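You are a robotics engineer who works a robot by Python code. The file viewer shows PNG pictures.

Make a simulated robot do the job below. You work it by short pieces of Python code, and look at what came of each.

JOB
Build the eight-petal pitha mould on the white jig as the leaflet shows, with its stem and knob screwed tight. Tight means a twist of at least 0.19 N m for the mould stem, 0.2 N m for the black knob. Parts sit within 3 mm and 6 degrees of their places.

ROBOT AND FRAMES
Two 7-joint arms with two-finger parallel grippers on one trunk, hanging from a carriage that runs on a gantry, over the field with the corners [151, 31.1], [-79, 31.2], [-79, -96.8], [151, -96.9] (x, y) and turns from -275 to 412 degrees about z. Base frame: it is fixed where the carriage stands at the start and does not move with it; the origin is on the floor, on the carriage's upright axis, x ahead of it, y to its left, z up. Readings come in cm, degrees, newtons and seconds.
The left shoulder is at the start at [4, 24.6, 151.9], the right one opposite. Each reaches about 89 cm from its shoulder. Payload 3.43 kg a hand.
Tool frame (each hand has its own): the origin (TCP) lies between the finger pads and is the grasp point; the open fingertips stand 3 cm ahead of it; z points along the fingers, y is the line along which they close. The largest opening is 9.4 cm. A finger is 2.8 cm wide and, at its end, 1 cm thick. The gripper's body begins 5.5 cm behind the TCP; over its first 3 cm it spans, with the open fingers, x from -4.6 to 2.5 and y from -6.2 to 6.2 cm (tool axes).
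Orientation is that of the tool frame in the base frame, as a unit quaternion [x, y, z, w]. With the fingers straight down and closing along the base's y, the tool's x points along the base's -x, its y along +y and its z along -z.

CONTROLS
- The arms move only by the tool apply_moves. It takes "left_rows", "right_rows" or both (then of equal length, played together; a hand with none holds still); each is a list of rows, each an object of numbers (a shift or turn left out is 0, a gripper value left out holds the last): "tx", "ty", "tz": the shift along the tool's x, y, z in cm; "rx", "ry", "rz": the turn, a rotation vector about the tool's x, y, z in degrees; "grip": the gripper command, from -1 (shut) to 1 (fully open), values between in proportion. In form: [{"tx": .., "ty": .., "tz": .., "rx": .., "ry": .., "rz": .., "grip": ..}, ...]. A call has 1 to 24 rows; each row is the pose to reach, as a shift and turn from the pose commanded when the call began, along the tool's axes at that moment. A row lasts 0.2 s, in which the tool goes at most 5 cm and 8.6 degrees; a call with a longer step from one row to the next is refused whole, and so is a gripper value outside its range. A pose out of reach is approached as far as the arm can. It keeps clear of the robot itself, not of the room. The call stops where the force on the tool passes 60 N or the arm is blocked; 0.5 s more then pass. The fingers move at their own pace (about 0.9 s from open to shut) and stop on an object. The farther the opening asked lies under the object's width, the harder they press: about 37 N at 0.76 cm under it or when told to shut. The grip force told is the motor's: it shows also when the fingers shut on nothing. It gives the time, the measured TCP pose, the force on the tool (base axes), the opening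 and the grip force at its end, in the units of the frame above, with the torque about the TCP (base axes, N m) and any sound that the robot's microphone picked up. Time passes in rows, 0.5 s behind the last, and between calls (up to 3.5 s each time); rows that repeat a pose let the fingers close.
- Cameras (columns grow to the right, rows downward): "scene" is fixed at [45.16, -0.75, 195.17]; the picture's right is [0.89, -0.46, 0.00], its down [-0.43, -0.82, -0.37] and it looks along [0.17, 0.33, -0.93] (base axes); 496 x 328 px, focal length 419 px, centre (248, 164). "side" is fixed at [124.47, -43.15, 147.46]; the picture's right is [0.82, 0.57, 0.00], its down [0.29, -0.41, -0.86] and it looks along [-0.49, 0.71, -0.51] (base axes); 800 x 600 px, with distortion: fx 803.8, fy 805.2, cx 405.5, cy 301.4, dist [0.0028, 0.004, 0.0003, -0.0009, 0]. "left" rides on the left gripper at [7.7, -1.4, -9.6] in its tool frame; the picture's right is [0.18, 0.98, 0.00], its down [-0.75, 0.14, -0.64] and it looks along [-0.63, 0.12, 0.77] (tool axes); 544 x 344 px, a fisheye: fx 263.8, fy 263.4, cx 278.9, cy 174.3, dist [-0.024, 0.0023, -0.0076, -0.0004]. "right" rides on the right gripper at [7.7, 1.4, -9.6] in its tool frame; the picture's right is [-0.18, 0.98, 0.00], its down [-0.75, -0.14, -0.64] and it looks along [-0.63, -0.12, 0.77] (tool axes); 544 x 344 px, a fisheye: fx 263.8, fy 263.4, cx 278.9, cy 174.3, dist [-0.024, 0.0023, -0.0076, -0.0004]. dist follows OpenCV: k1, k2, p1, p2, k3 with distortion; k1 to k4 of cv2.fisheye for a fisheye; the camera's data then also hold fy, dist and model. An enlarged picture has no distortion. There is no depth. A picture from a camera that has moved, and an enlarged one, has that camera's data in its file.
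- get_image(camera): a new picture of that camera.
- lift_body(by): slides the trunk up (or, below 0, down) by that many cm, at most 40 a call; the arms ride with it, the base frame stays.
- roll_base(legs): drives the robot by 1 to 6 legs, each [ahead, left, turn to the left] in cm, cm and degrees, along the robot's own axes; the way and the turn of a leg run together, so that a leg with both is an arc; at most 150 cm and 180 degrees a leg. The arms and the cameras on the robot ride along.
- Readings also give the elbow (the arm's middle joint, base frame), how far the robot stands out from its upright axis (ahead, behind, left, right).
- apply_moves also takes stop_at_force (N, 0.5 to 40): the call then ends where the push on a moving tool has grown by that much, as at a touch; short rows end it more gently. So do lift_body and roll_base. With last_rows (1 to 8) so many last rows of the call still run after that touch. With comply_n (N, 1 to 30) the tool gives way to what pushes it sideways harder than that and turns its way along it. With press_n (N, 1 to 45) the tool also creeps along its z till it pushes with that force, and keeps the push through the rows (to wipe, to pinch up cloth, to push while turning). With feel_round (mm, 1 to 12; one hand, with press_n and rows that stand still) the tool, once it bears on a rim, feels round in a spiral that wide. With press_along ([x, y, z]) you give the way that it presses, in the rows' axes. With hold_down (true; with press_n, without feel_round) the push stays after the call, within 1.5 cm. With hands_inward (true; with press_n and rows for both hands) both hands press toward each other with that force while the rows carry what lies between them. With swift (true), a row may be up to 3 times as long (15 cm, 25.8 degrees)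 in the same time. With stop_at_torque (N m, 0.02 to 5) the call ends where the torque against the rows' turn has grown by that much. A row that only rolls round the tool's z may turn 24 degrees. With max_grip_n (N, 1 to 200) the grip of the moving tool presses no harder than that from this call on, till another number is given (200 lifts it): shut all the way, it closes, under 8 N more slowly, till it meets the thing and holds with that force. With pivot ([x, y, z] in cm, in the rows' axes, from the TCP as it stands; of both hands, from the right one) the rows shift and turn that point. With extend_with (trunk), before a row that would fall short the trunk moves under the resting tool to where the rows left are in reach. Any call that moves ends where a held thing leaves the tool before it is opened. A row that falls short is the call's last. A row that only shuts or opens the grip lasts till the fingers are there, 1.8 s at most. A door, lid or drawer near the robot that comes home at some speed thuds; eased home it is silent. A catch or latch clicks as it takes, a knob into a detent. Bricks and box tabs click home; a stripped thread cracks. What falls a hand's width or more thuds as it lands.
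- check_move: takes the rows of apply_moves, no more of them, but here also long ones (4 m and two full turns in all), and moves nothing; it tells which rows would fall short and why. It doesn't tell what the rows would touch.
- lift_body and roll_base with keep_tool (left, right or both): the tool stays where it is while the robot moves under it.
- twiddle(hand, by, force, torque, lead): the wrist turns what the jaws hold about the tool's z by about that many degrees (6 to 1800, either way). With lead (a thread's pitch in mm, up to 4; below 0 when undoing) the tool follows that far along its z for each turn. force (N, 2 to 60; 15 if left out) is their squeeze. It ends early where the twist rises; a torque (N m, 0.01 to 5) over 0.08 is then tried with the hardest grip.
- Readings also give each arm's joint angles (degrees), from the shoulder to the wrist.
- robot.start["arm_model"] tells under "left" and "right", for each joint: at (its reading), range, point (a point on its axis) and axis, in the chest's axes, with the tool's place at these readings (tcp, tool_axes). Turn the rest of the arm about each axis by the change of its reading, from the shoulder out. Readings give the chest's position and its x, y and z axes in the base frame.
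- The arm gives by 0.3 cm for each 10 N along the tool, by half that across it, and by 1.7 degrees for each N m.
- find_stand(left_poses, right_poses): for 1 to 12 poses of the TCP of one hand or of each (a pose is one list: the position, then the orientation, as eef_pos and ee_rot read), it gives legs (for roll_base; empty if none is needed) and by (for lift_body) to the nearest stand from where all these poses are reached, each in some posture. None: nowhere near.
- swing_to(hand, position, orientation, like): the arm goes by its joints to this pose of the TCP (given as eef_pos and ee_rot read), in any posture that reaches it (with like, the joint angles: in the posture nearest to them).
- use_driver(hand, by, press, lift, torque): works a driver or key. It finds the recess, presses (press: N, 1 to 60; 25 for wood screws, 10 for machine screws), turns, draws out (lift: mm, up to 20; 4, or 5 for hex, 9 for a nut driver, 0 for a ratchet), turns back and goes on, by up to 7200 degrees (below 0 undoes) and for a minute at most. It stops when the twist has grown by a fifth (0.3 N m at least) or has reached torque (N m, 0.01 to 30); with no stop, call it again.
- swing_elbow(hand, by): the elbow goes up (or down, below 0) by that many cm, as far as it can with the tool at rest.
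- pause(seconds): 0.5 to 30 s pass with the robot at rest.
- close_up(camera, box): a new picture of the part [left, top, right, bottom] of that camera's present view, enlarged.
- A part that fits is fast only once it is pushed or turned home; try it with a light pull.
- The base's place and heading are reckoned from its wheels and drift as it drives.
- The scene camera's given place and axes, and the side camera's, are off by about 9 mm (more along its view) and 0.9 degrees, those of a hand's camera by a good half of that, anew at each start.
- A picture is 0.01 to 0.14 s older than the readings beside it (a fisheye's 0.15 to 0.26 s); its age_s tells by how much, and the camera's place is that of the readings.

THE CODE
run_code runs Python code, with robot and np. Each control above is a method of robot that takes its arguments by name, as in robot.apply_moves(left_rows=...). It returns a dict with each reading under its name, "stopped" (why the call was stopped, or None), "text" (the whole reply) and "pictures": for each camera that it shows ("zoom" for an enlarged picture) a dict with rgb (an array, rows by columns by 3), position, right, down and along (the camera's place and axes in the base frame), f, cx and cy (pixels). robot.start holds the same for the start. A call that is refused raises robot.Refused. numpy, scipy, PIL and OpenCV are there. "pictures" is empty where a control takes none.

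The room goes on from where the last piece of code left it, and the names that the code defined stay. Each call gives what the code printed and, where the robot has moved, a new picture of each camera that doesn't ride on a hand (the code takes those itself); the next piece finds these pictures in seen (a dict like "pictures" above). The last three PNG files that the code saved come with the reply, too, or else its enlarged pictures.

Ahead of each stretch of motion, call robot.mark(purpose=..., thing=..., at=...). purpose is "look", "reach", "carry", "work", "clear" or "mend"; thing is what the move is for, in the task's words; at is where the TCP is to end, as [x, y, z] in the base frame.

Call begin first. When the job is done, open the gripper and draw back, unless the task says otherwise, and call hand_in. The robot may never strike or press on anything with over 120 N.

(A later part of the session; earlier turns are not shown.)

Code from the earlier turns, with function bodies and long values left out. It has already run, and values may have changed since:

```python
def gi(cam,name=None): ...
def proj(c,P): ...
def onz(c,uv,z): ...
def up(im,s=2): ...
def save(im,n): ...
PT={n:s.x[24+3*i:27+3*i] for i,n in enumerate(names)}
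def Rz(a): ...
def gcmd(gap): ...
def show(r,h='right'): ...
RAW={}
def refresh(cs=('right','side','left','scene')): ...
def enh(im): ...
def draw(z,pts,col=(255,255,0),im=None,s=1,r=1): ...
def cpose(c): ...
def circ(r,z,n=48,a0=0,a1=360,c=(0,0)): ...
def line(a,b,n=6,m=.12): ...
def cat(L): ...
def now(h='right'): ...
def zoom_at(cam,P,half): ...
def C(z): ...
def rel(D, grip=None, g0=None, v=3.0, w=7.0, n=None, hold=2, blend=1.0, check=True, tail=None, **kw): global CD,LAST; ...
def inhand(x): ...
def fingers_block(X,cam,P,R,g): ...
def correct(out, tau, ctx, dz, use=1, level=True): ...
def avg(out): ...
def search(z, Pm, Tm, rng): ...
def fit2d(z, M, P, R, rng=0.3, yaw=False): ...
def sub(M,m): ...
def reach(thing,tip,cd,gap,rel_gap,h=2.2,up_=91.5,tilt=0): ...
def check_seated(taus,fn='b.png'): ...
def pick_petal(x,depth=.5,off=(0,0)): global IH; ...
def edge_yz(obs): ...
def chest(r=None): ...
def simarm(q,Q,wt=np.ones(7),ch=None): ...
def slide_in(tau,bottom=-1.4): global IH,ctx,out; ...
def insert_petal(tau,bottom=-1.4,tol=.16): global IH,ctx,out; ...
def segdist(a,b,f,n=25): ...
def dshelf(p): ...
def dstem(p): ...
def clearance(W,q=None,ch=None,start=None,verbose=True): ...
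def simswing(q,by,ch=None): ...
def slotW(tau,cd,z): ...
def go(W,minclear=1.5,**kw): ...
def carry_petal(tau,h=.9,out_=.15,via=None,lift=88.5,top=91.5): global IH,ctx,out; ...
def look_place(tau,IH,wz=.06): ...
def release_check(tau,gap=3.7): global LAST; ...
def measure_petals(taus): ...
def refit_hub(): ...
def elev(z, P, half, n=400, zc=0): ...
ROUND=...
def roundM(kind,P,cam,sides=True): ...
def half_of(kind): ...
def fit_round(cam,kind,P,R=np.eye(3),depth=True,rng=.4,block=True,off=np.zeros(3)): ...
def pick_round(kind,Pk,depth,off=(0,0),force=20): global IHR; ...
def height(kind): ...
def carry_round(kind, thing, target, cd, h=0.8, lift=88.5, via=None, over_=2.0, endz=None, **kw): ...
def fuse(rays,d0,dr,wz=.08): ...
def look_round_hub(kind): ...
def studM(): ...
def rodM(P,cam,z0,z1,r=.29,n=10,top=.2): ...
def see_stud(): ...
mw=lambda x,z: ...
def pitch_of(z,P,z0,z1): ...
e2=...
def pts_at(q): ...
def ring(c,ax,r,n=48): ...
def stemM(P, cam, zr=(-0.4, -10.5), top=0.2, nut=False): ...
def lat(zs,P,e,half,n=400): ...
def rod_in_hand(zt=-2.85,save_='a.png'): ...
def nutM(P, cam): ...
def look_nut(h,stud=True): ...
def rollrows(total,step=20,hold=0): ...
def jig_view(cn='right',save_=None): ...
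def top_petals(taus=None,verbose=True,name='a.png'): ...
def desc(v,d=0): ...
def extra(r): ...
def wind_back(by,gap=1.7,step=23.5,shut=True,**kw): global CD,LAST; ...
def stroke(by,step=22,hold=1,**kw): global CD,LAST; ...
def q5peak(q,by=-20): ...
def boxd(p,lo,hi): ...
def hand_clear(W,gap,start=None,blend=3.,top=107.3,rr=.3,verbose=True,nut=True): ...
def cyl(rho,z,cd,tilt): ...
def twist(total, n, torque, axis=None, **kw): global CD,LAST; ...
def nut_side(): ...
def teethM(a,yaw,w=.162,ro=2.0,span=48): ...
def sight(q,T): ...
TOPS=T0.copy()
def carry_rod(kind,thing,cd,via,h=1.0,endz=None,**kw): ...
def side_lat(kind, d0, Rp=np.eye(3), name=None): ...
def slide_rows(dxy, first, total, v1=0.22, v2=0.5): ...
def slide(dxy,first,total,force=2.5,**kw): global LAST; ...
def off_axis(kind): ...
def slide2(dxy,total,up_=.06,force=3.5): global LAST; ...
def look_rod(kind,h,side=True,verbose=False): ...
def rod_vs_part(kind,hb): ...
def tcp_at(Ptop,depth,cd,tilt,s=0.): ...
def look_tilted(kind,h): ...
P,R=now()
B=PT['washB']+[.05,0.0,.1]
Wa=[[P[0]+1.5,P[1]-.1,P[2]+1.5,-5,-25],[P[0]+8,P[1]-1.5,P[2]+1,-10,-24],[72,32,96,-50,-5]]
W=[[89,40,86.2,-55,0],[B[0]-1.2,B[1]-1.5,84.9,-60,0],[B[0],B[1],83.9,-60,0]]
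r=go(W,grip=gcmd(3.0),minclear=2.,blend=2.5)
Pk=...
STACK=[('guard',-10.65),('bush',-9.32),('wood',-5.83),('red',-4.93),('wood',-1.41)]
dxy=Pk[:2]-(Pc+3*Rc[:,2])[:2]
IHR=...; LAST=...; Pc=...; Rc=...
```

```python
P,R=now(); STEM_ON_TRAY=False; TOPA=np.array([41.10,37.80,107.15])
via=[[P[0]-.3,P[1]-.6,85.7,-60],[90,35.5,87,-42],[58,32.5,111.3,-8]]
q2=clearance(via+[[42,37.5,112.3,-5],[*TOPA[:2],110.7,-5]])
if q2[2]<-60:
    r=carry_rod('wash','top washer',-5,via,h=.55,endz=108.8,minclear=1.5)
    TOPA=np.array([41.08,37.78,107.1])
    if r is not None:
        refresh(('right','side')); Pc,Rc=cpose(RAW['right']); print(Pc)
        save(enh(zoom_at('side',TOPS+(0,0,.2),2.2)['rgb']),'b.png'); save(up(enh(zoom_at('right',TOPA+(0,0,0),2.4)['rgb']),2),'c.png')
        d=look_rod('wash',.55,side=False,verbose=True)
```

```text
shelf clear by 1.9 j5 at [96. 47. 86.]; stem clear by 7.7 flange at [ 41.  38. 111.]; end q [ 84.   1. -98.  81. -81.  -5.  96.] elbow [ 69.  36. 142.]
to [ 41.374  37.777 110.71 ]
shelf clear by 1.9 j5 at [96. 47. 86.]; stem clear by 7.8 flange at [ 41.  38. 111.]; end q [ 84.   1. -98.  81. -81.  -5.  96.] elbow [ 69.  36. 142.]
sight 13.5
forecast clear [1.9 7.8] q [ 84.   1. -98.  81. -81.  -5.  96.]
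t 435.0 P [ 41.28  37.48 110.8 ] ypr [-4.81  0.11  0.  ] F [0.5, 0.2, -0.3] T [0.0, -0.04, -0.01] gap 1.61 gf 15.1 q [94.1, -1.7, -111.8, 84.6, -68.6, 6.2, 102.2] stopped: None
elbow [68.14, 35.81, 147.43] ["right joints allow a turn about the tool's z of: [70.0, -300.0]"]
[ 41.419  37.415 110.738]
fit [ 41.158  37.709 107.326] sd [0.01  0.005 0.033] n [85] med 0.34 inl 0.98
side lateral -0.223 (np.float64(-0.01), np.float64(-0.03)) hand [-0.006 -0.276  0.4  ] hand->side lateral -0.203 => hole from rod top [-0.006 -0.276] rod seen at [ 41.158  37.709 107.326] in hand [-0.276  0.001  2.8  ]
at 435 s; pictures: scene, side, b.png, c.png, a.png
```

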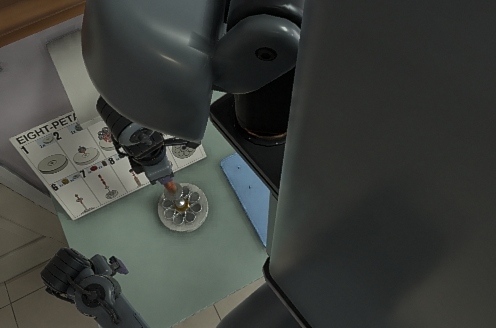

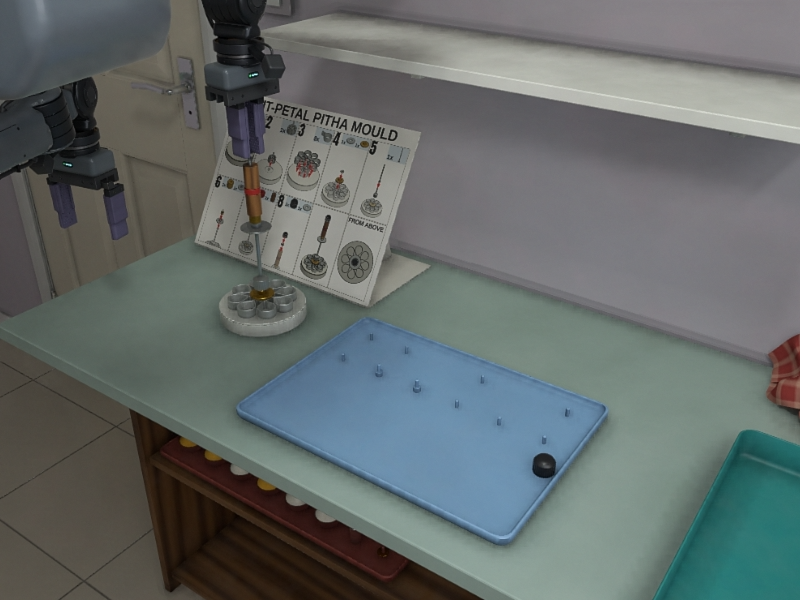

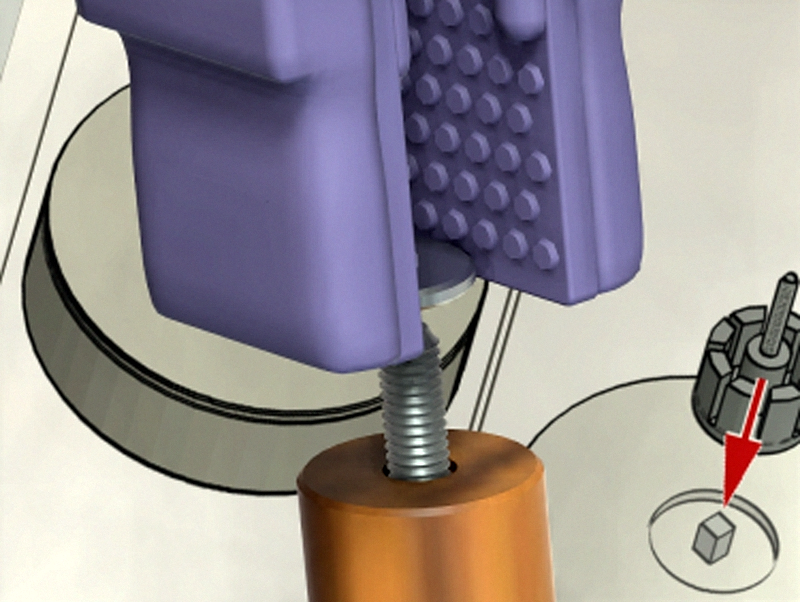

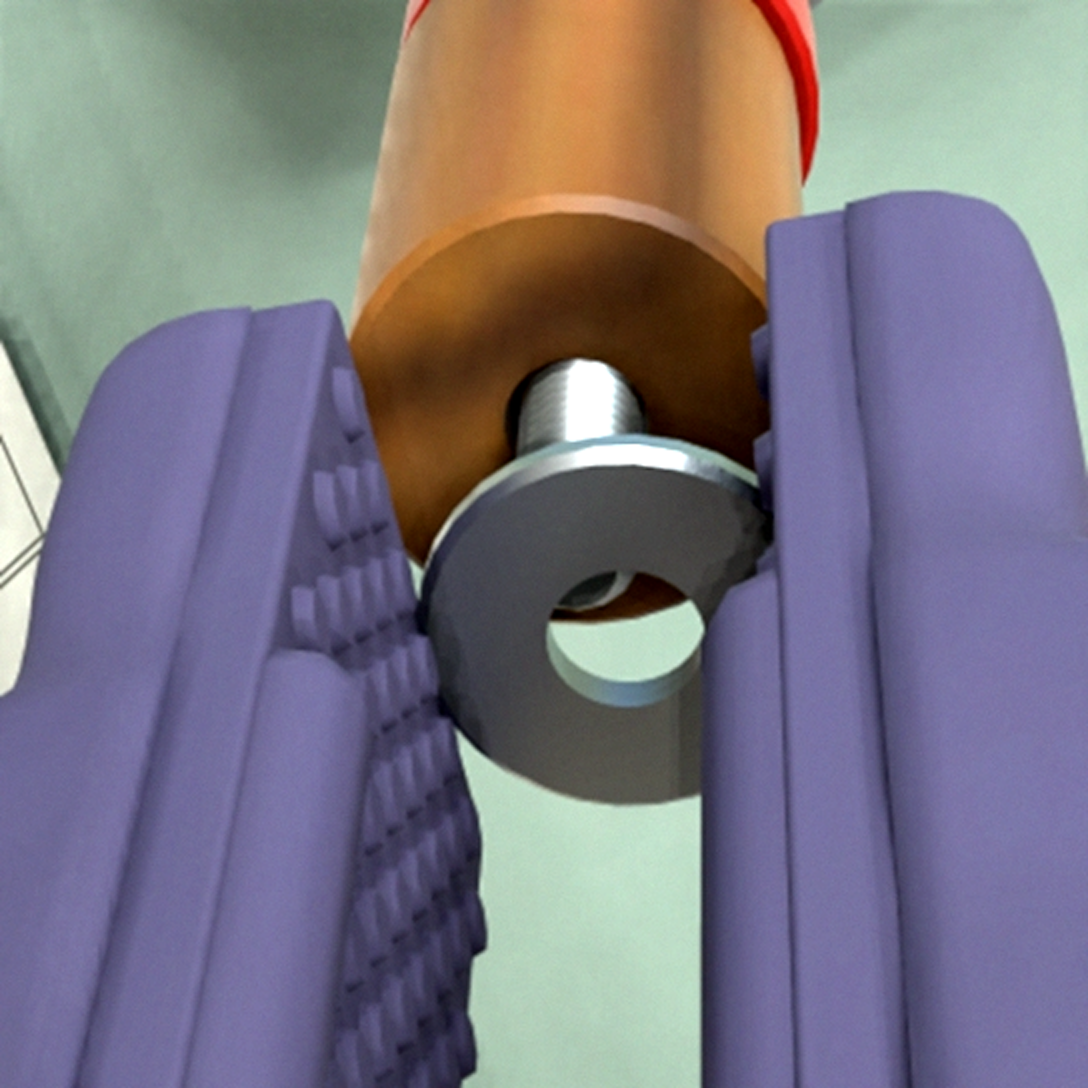

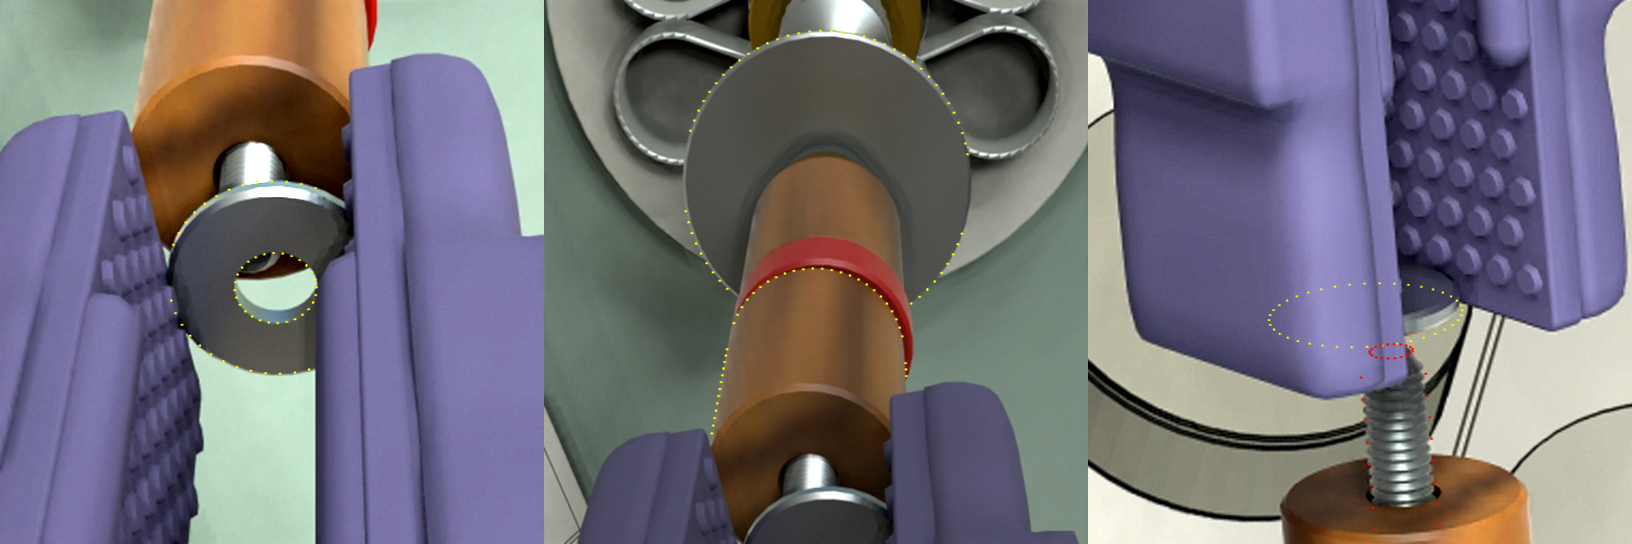

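```python
r=rel([[.02,.26,-.3]],v=.3,hold=2)
d=look_rod('wash',.22,side=False,verbose=True)
Pc,Rc=cpose(RAW['right']); zz=zoom_at('right',Pc+Rc@IHR,1.3); save(up(enh(zz['rgb']),2),'c.png')
```

```text
t 436.3 P [ 41.16  37.65 110.52] ypr [-4.81  0.    0.  ] F [0.8, 0.2, -0.4] T [-0.01, 0.02, 0.03] gap 1.61 gf 14.8 q [93.9, -1.7, -112.0, 84.0, -68.4, 6.2, 101.6] stopped: None
["right joints allow a turn about the tool's z of: [70.0, -300.0]"]
fit [ 41.051  37.841 107.225] sd [0.011 0.006 0.035] n [89] med 0.4 inl 0.96
side lateral 0.052 (np.float64(0.04), np.float64(0.04)) hand [0.009 0.004 0.122] hand->side lateral 0.009 => hole from rod top [0.009 0.004] rod seen at [ 41.051  37.841 107.225] in hand [-0.276  0.005  2.8  ]
at 436 s; pictures: scene, side, a.png, c.png
```

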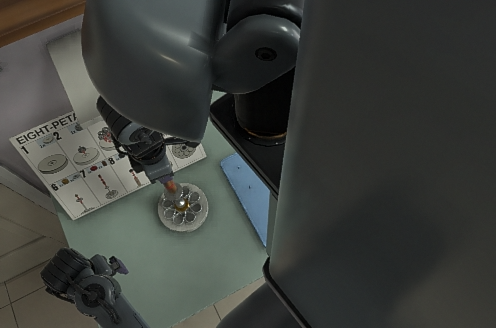

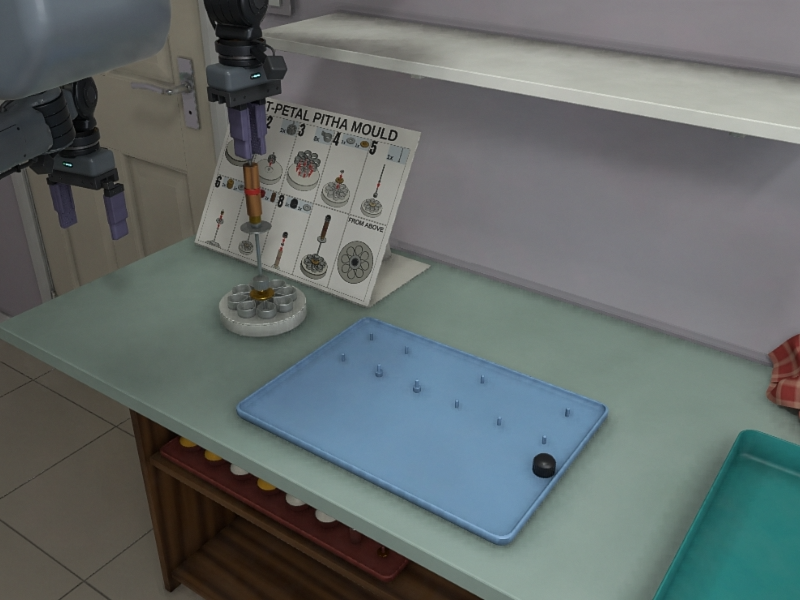

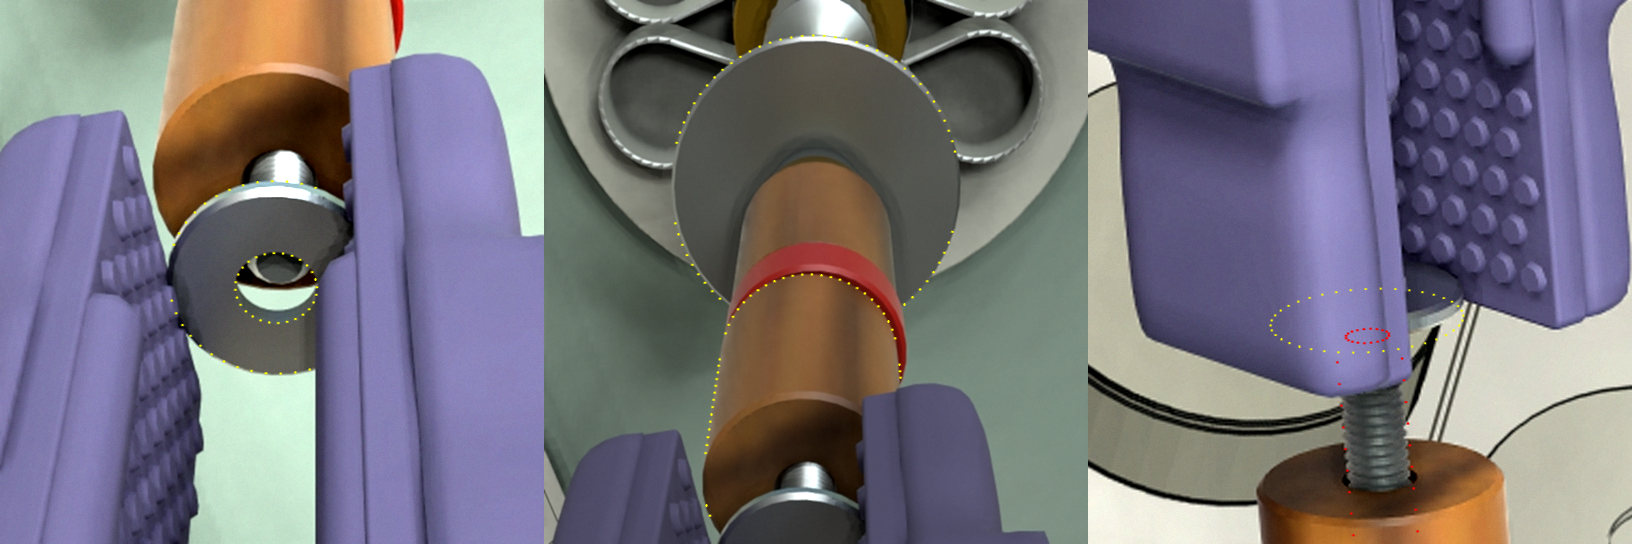

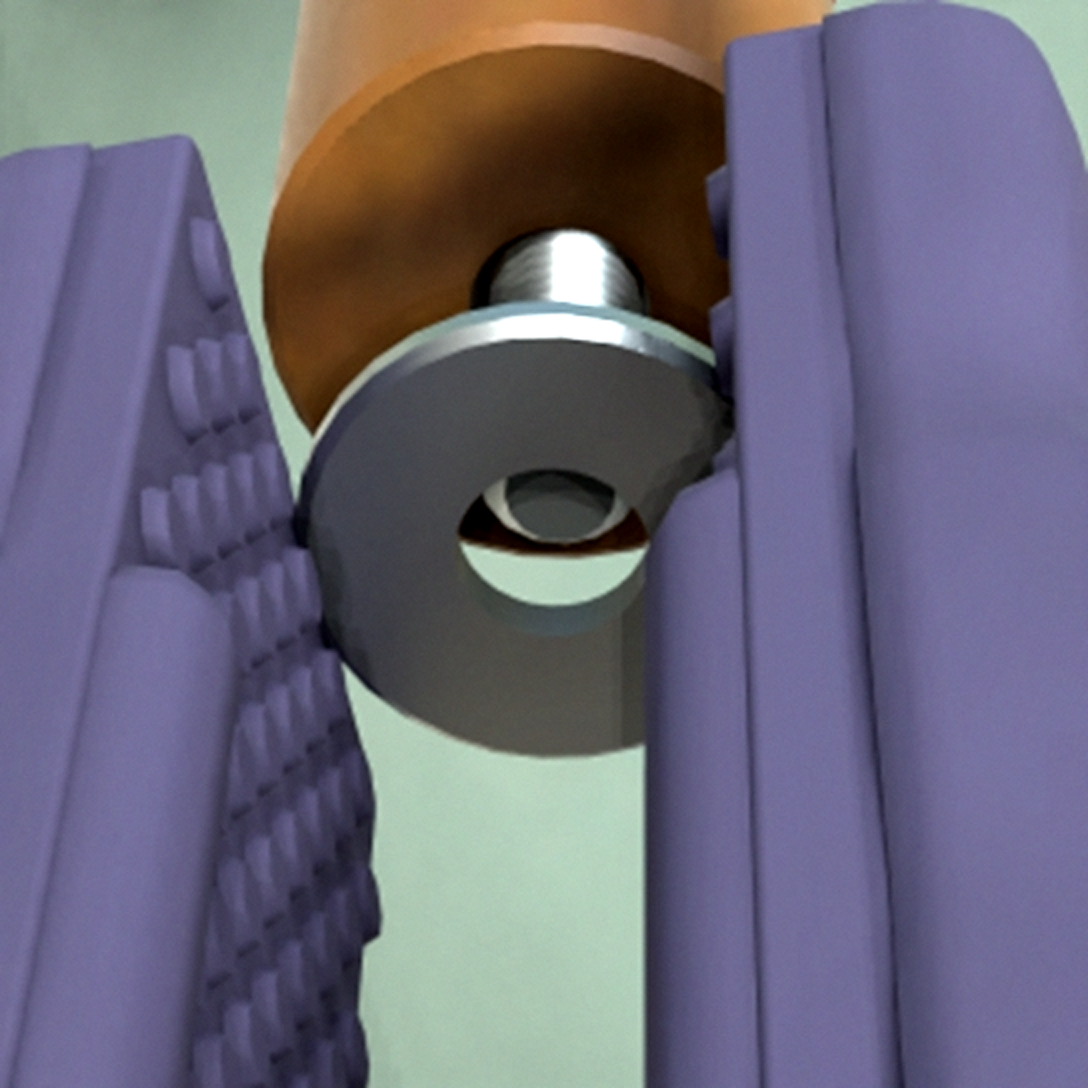

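```python
show(LAST)
mv=slide([-.01,-.015],1.0,1.62,force=2.5,v1=.17,v2=.2)
refresh(('right','side')); Pc,Rc=cpose(RAW['right'])
save(enh(zoom_at('side',TOPS-(0,0,.8),2.4)['rgb']),'b.png'); save(up(enh(zoom_at('right',Pc+Rc@IHR,1.8)['rgb']),2),'c.png')
save(enh(zoom_at('side',PT['knob']-(0,0,1),2.4)['rgb']),'a.png')
```

```text
t 436.3 P [ 41.16  37.65 110.52] ypr [-4.81  0.    0.  ] F [0.8, 0.2, -0.4] T [-0.01, 0.02, 0.03] gap 1.61 gf 14.8 q [93.9, -1.7, -112.0, 84.0, -68.4, 6.2, 101.6] stopped: None
t 438.9 P [ 41.32  37.78 108.93] ypr [-4.81  0.    0.  ] F [-0.1, -1.4, -0.4] T [0.0, 0.02, 0.03] gap 1.61 gf 14.6 q [92.3, -2.2, -113.0, 82.6, -67.4, 5.3, 100.8] stopped: None
moved [ 0.071  0.056 -1.478] [67.86, 36.0, 146.35] [54.63, -5.12, 145.99]
at 439 s; pictures: scene, side, b.png, c.png, a.png
```

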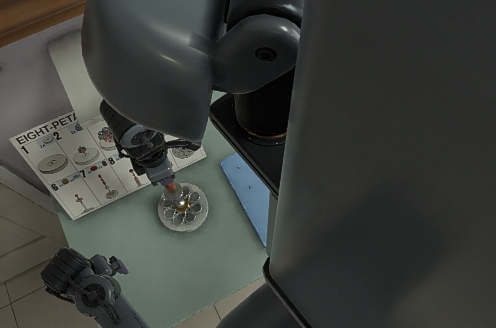

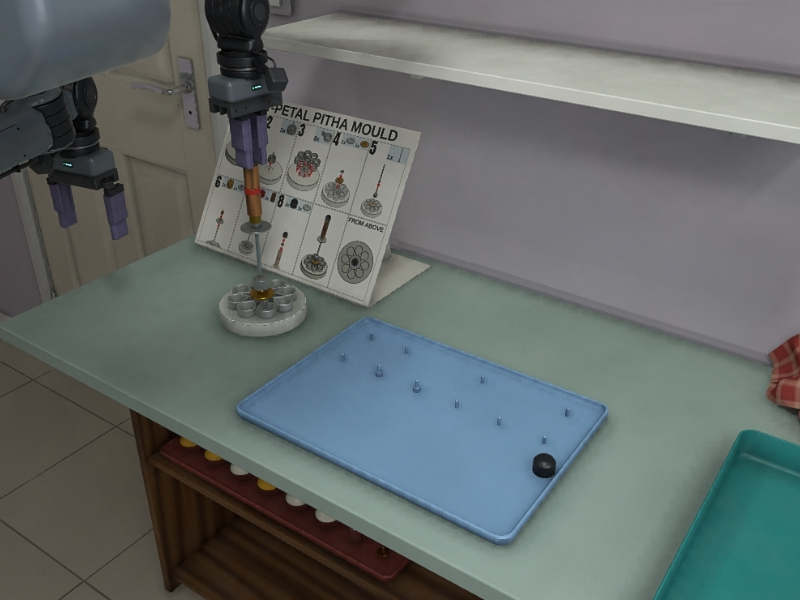

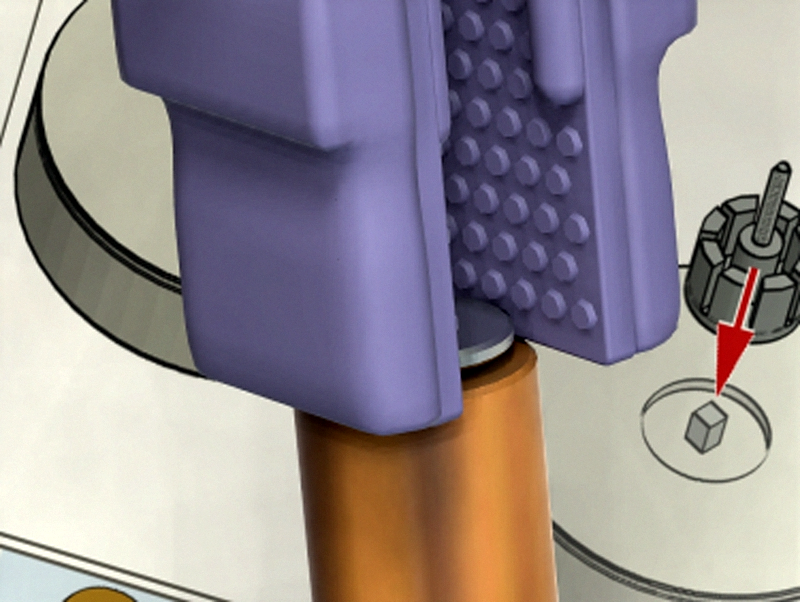

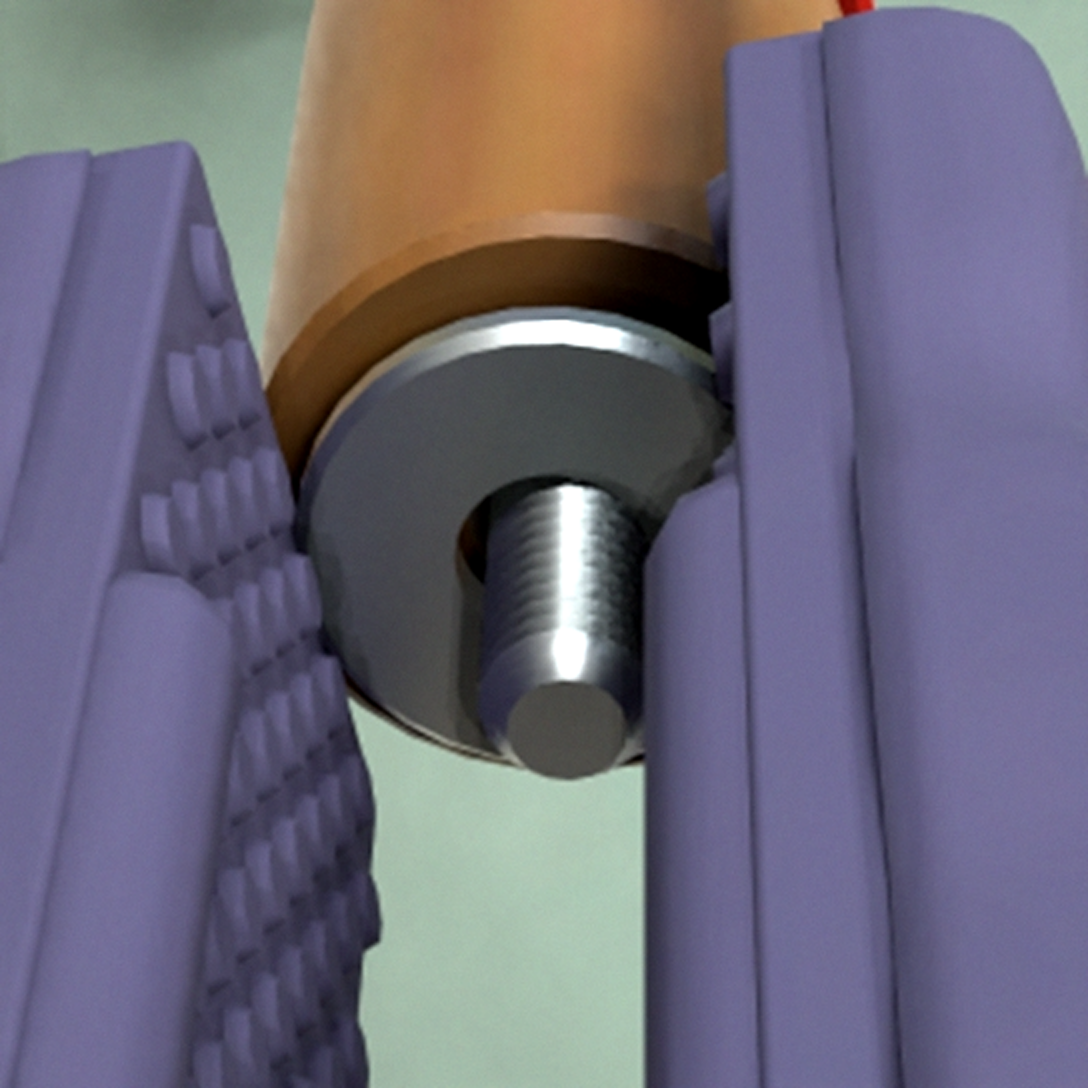

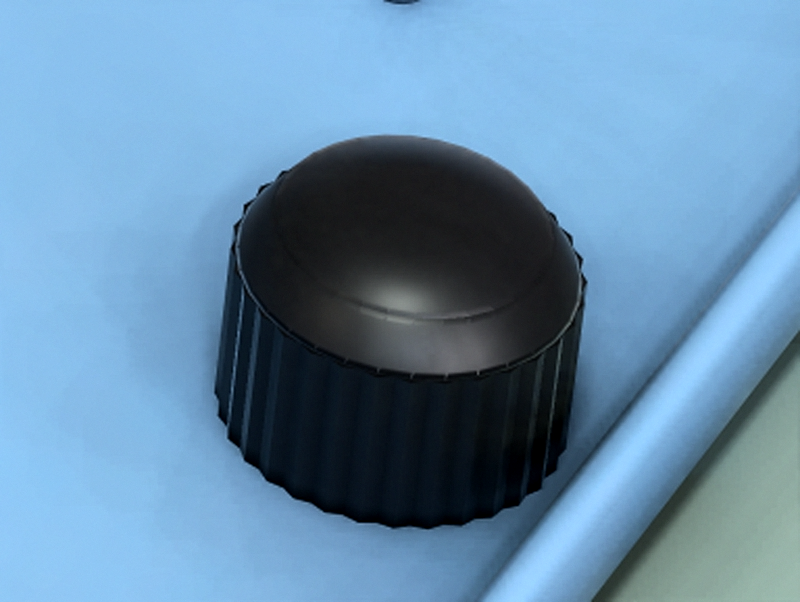

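```python
ROUND['knob']=[(1.37,0,'f'),(1.39,-1.57,'near')]
K0=np.array([95.84,29.45,81.88]); Pq,dd,zs,im,sc=fit_round('side','knob',K0,depth=False,block=False,rng=.3); Kb=onz(C(zs),proj(C(zs),Pq)[0],81.88); print(Pq,Kb,sc)
STEM_ON_TRAY=None
P,R=now(); B=K0+[.05,0.0,.1]
W=[[P[0]+.8,P[1],P[2]+1.,-5],[P[0]+8,P[1]-1,P[2]+.8,-5],[91,29.5,90,0],[B[0],B[1],87.8,0],[B[0],B[1],85.6,0]]
cl=hand_clear(W,3.0,blend=2.5); q1=clearance(W)
robot.mark(purpose='clear',thing='top washer',at=[float(a) for a in W[1][:3]])
LAST=robot.apply_moves(right_rows=[{'grip':gcmd(3.0)}]); show(LAST); print(extra(LAST))
robot.mark(purpose='reach',thing='black knob',at=[float(B[0]),float(B[1]),84.0])
r=go(W,blend=2.5,grip=gcmd(4.3),g0=5)
if r is not None:
    refresh(); Pk,d,z,im,sc=fit_round('right','knob',B); Pc,Rc=cpose(RAW['right']); print(Pk,Pc,sc); save(up(im,2),'a.png')
    Pq,dd,zs,im,sc=fit_round('side','wash',TOPS+[0,0,-1.41+.22],depth=False,block=False,rng=.12); print(Pq-TOPS,sc); save(draw(zs,rodM(TOPS,C(zs)['position'],-.2,-1,r=.3)[0]+TOPS,im=im,r=.7,col=(255,0,0)),'c.png')
```

```text
[95.877 29.428 81.84 ] [95.894 29.383 81.88 ] 2.5187259290492094
  fingerA (np.float64(1.0), [42.0, 38.0, 110.0, -5.0, 0.0]) lowest z 82.6
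  fingerB (np.float64(1.35), [41.0, 38.0, 109.0, -5.0, 0.0]) lowest z 82.6
  body (np.float64(6.93), [41.0, 38.0, 109.0, -5.0, 0.0]) lowest z 91.1
  back (np.float64(9.93), [41.0, 38.0, 109.0, -5.0, 0.0]) lowest z 94.1
  cam (np.float64(10.32), [41.0, 38.0, 109.0, -5.0, 0.0]) lowest z 93.6
  wrist (np.float64(15.43), [41.0, 38.0, 109.0, -5.0, 0.0]) lowest z 99
shelf clear by 3.5 body at [ 42.  38. 110.]; stem clear by 5.9 flange at [ 41.  38. 109.]; end q [  74.   64. -146.   94.  -20.  -11.   37.] elbow [104.  24. 139.]
t 439.7 P [ 41.32  37.78 108.92] ypr [-4.81  0.    0.  ] F [-0.9, 0.1, -0.2] T [0.01, 0.03, 0.02] gap 3.02 gf 0.1 q [92.3, -2.2, -113.0, 82.6, -67.4, 5.2, 100.8] stopped: None
["right joints allow a turn about the tool's z of: [80.0, -300.0]"]
forecast clear [ 3.5 99. ] q [  74.   64. -146.   94.  -20.  -11.   37.]
t 444.2 P [95.71 29.44 85.52] ypr [0.11 0.   0.23] F [-0.9, -0.8, 0.8] T [0.02, 0.01, 0.02] gap 4.3 gf 0.0 q [58.7, 69.6, -122.7, 93.5, -27.7, -13.6, 29.8] stopped: None
elbow [106.42, 20.02, 137.32] ["right joints allow a turn about the tool's z of: [150.0, -210.0]"]
fit [95.883 29.465 81.885] sd [0.01  0.004 0.019] n [72] med 0.78 inl 0.74
[95.883 29.465 81.885] [95.841 29.5   85.453] 1.7267512362095712
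[ 0.031  0.031 -1.191] 1.8123872096196791
at 444 s; pictures: scene, side, a.png, c.png
```

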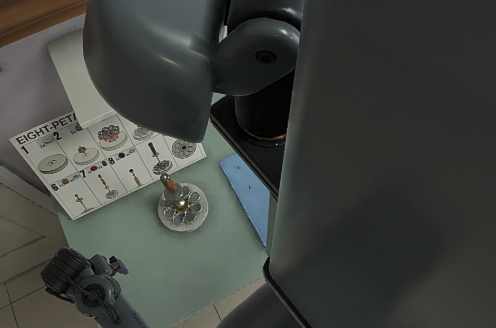

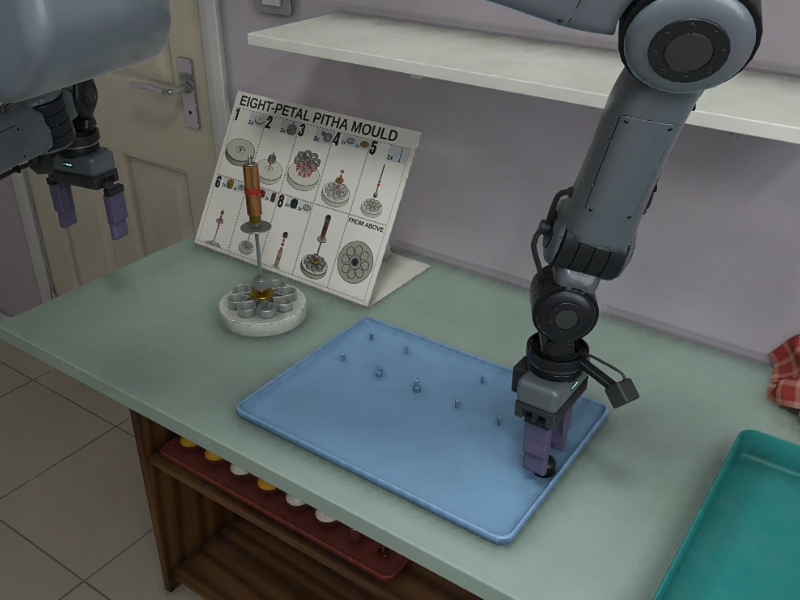

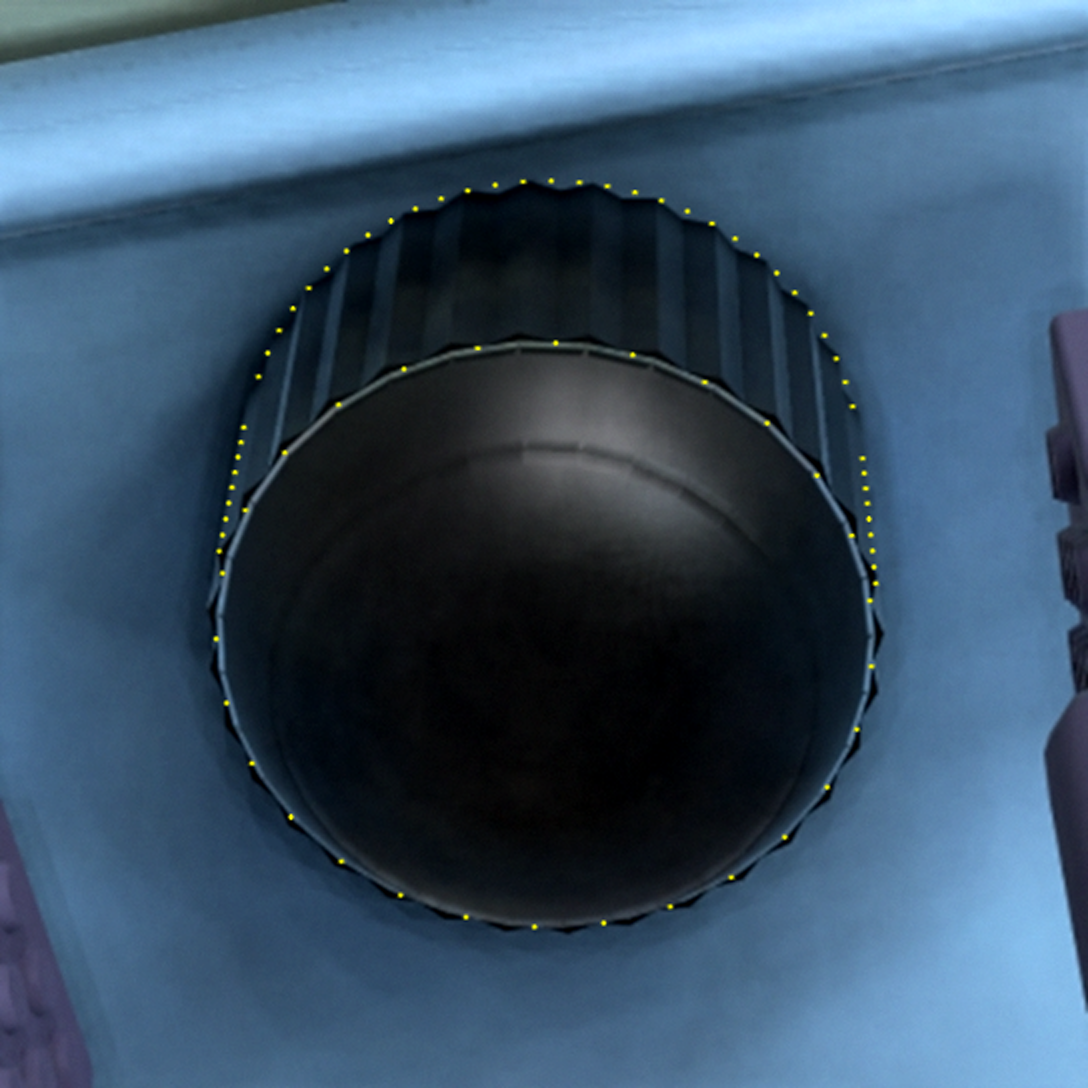

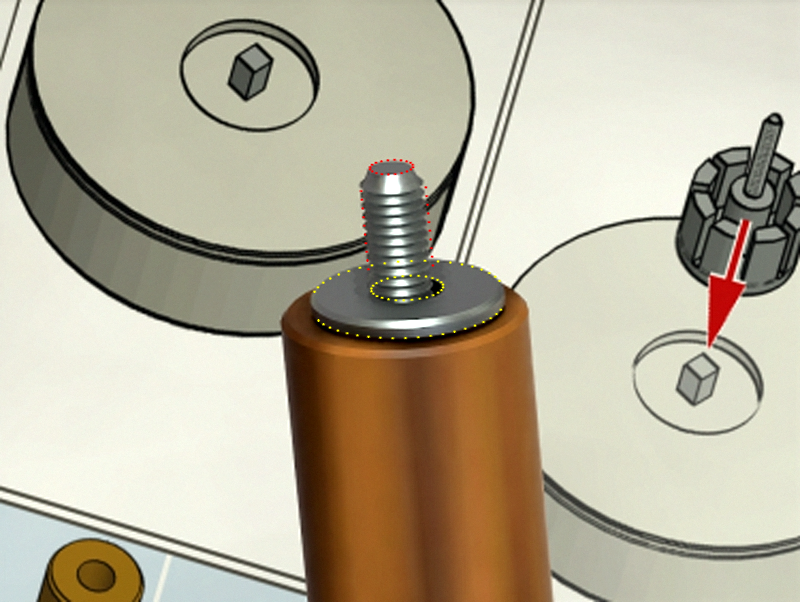

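```python
STACK.append(('wash',-1.19))
pick_round('knob',Pk,1.02,force=25)
STEM_ON_TRAY=False; TOPA=np.array([41.10,37.85,107.1])
P,R=now()
if 2.5<LAST['right_finger_gap']<2.9 and abs(IHR[2]-1.98)<.3:
    r=carry_rod('knob','black knob',0,[[P[0],P[1],88,0],[58,32.5,112.3,0]],h=.55,endz=109.8,minclear=1.5,v=4.)
    TOPA=np.array([41.08,37.78,107.1])
    if r is not None:
        refresh(('right','side')); Pc,Rc=cpose(RAW['right']); print(Pc)
        save(enh(zoom_at('side',TOPS+(0,0,.2),2.4)['rgb']),'a.png'); save(up(enh(zoom_at('right',TOPA+(0,0,-1),3.6)['rgb']),2),'b.png')
```

```text
t 446.5 P [95.8  29.26 83.78] ypr [0.11 0.   0.23] F [0.5, 0.3, 0.3] T [0.01, 0.04, 0.0] gap 2.72 gf 21.7 q [54.7, 67.7, -120.4, 90.3, -26.3, -13.0, 29.2] stopped: None
["right joints allow a turn about the tool's z of: [150.0, -210.0]"]
fit [95.7   29.38  81.987] sd [0.012 0.006 0.021] n [55] med 0.81 inl 0.75
in hand [-0.089 -0.03   1.838] score 1.4
to [ 41.189  37.82  111.098]
shelf clear by 3.2 body at [ 41.  38. 111.]; stem clear by 8.1 flange at [ 41.  38. 111.]; end q [ 85.   0. -99.  81. -81.  -3.  91.] elbow [ 69.  36. 143.]
sight 13.5
forecast clear [3.2 8.1] q [ 85.   0. -99.  81. -81.  -3.  91.]
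t 451.0 P [ 41.4   38.03 111.37] ypr [ 0.12 -0.23 -0.23] F [0.0, 0.2, -0.4] T [0.03, 0.03, 0.0] gap 2.72 gf 22.0 q [95.9, -1.5, -112.3, 84.6, -68.0, 8.1, 97.1] stopped: None
elbow [68.05, 35.8, 147.66] ["right joints allow a turn about the tool's z of: [80.0, -290.0]"]
[ 41.456  38.106 111.053]
at 451 s; pictures: scene, side, c.png, a.png, b.png
```

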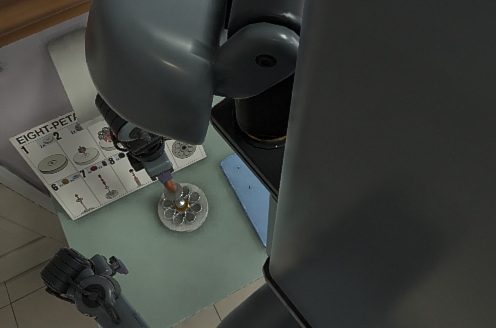

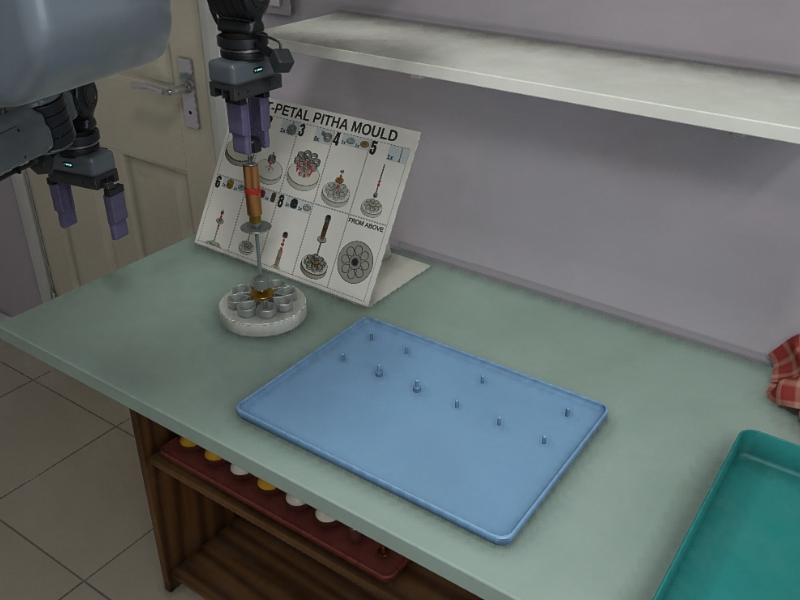

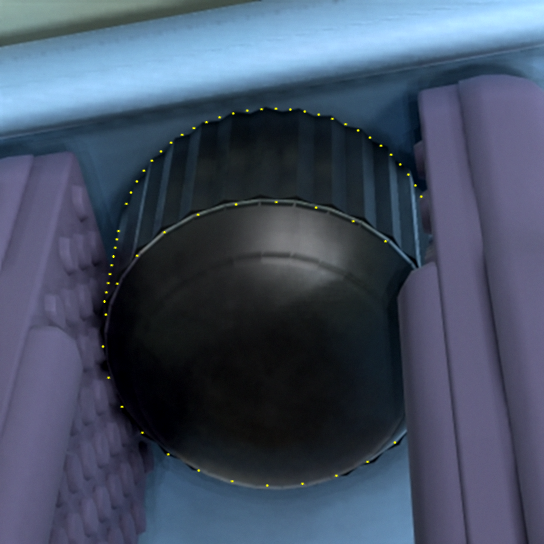

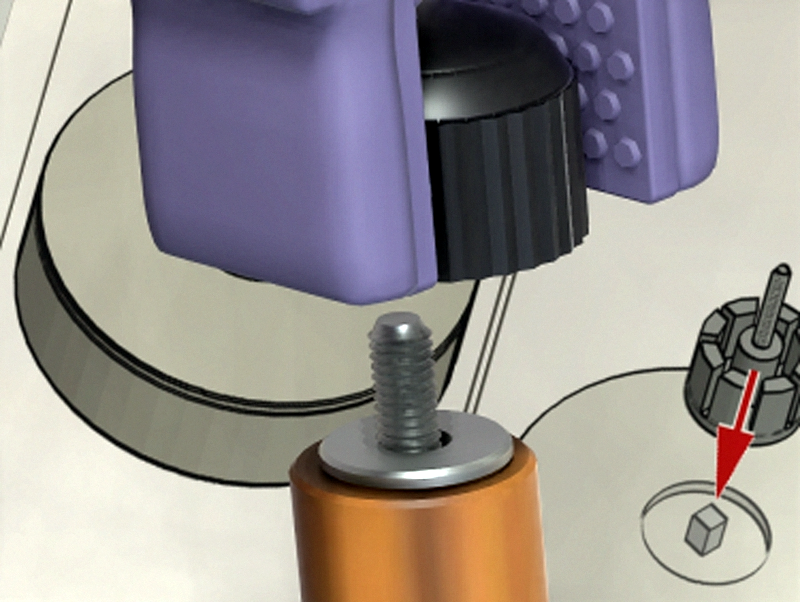

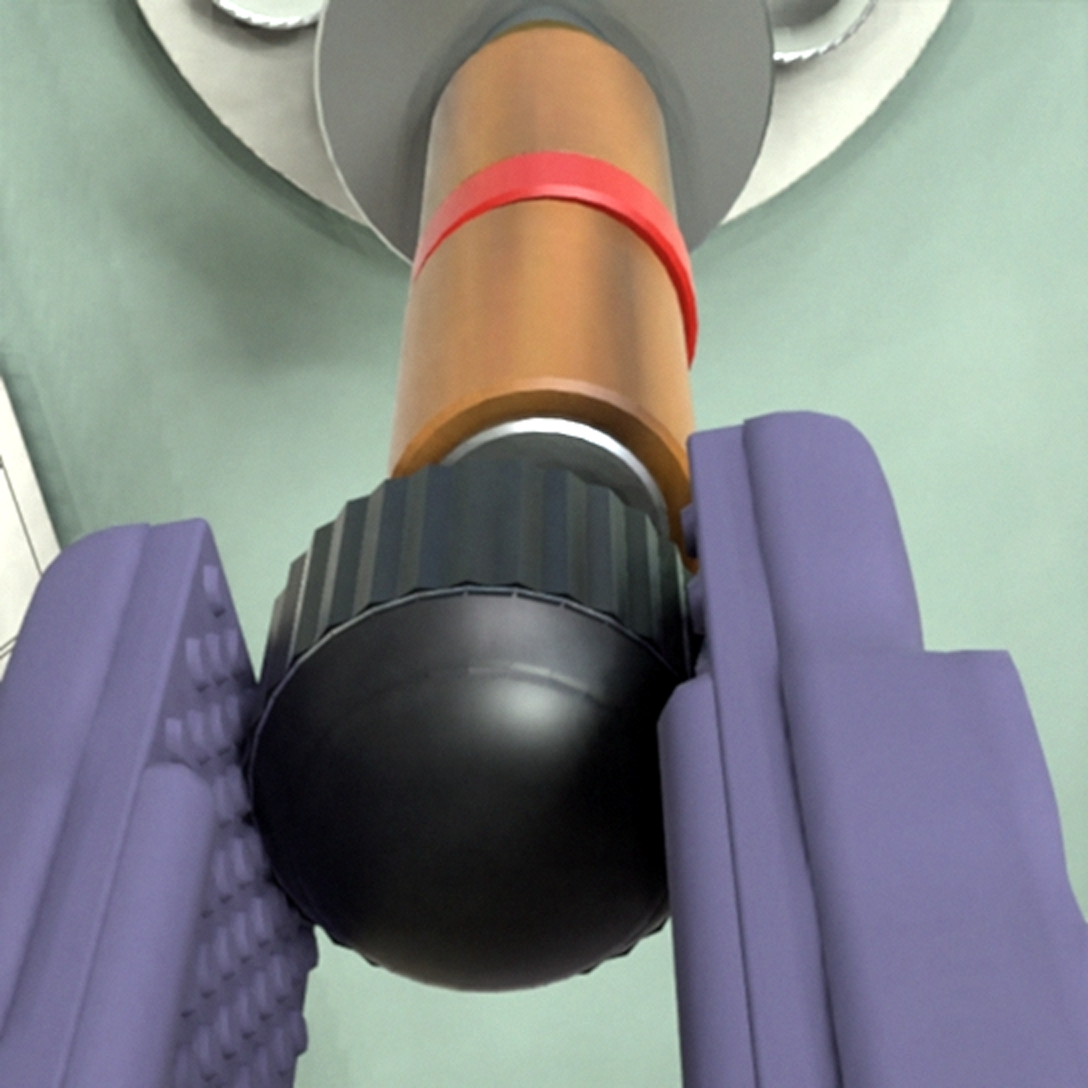

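```python
def side_knob(d0,name=None):
    RAW['side']=gi('side'); Pc,Rc=cpose(RAW['right']); B0=TOPS+d0; zs=zoom_at('side',B0+[0,0,.5],2.4); cs=C(zs)['position']; a=np.degrees(np.arctan2(*(cs-B0)[1::-1]))
    Ms=cat([circ(1.38,0.01,40,a-80,a+80),circ(1.37,1.6,40,a-85,a+85)]+[line(Rz(a+s_*89.5)@[1.4,0,.1],Rz(a+s_*89.5)@[1.4,0,1.5],16) for s_ in(1,-1)])
    Pk_=Pc+Rc@IHR-[0,0,1.6]; Ms=sub(Ms,~fingers_block(Ms[0]+B0,cs,Pc+(B0-Pk_),Rc,LAST['right_finger_gap']))
    B1,dd,_,scs=fit2d(zs,Ms,B0,np.eye(3),.25); e=np.cross(dd,[0,0,1]); e/=np.linalg.norm(e)
    im2=draw(zs,rodM(TOPS,cs,-.2,-1.1,r=.3)[0]+TOPS,im=draw(e2(zs),Ms[0]+B1,r=.7),r=.7,col=(255,0,0))
    if name: save(im2,name)
    return B1-TOPS,dd,e,scs
def look_knob(h):
    global STACK
    S_=STACK; STACK=S_[:-1]
    try: dh=look_rod('knob',h,side=False)
    finally: STACK=S_
    b,dd,e,scs=side_knob(np.r_[dh[:2],h],'b.png'); y_=dh[1]+.02; x_=(e@b-e[1]*y_)/e[0]; t=(np.array([x_,y_])-b[:2])@dd[:2]/(dd[:2]@dd[:2]); out_=np.array([x_,y_,(b+t*dd)[2]])
    print('side lateral',round(e@b,3),'score',round(scs,2),'=> knob from rod top',out_); return out_
d=look_knob(.8)
```

```text
side lateral 0.251 (np.float64(-0.18), np.float64(-0.22)) hand [0.325 0.312 0.954] hand->side lateral 0.451 => hole from rod top [0.325 0.312] rod seen at [ 41.016  37.787 106.651] in hand [-0.11  -0.01   1.838]
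side lateral 0.423 score 1.56 => knob from rod top [0.266 0.332 0.761]
at 451 s; pictures: a.png, b.png
```

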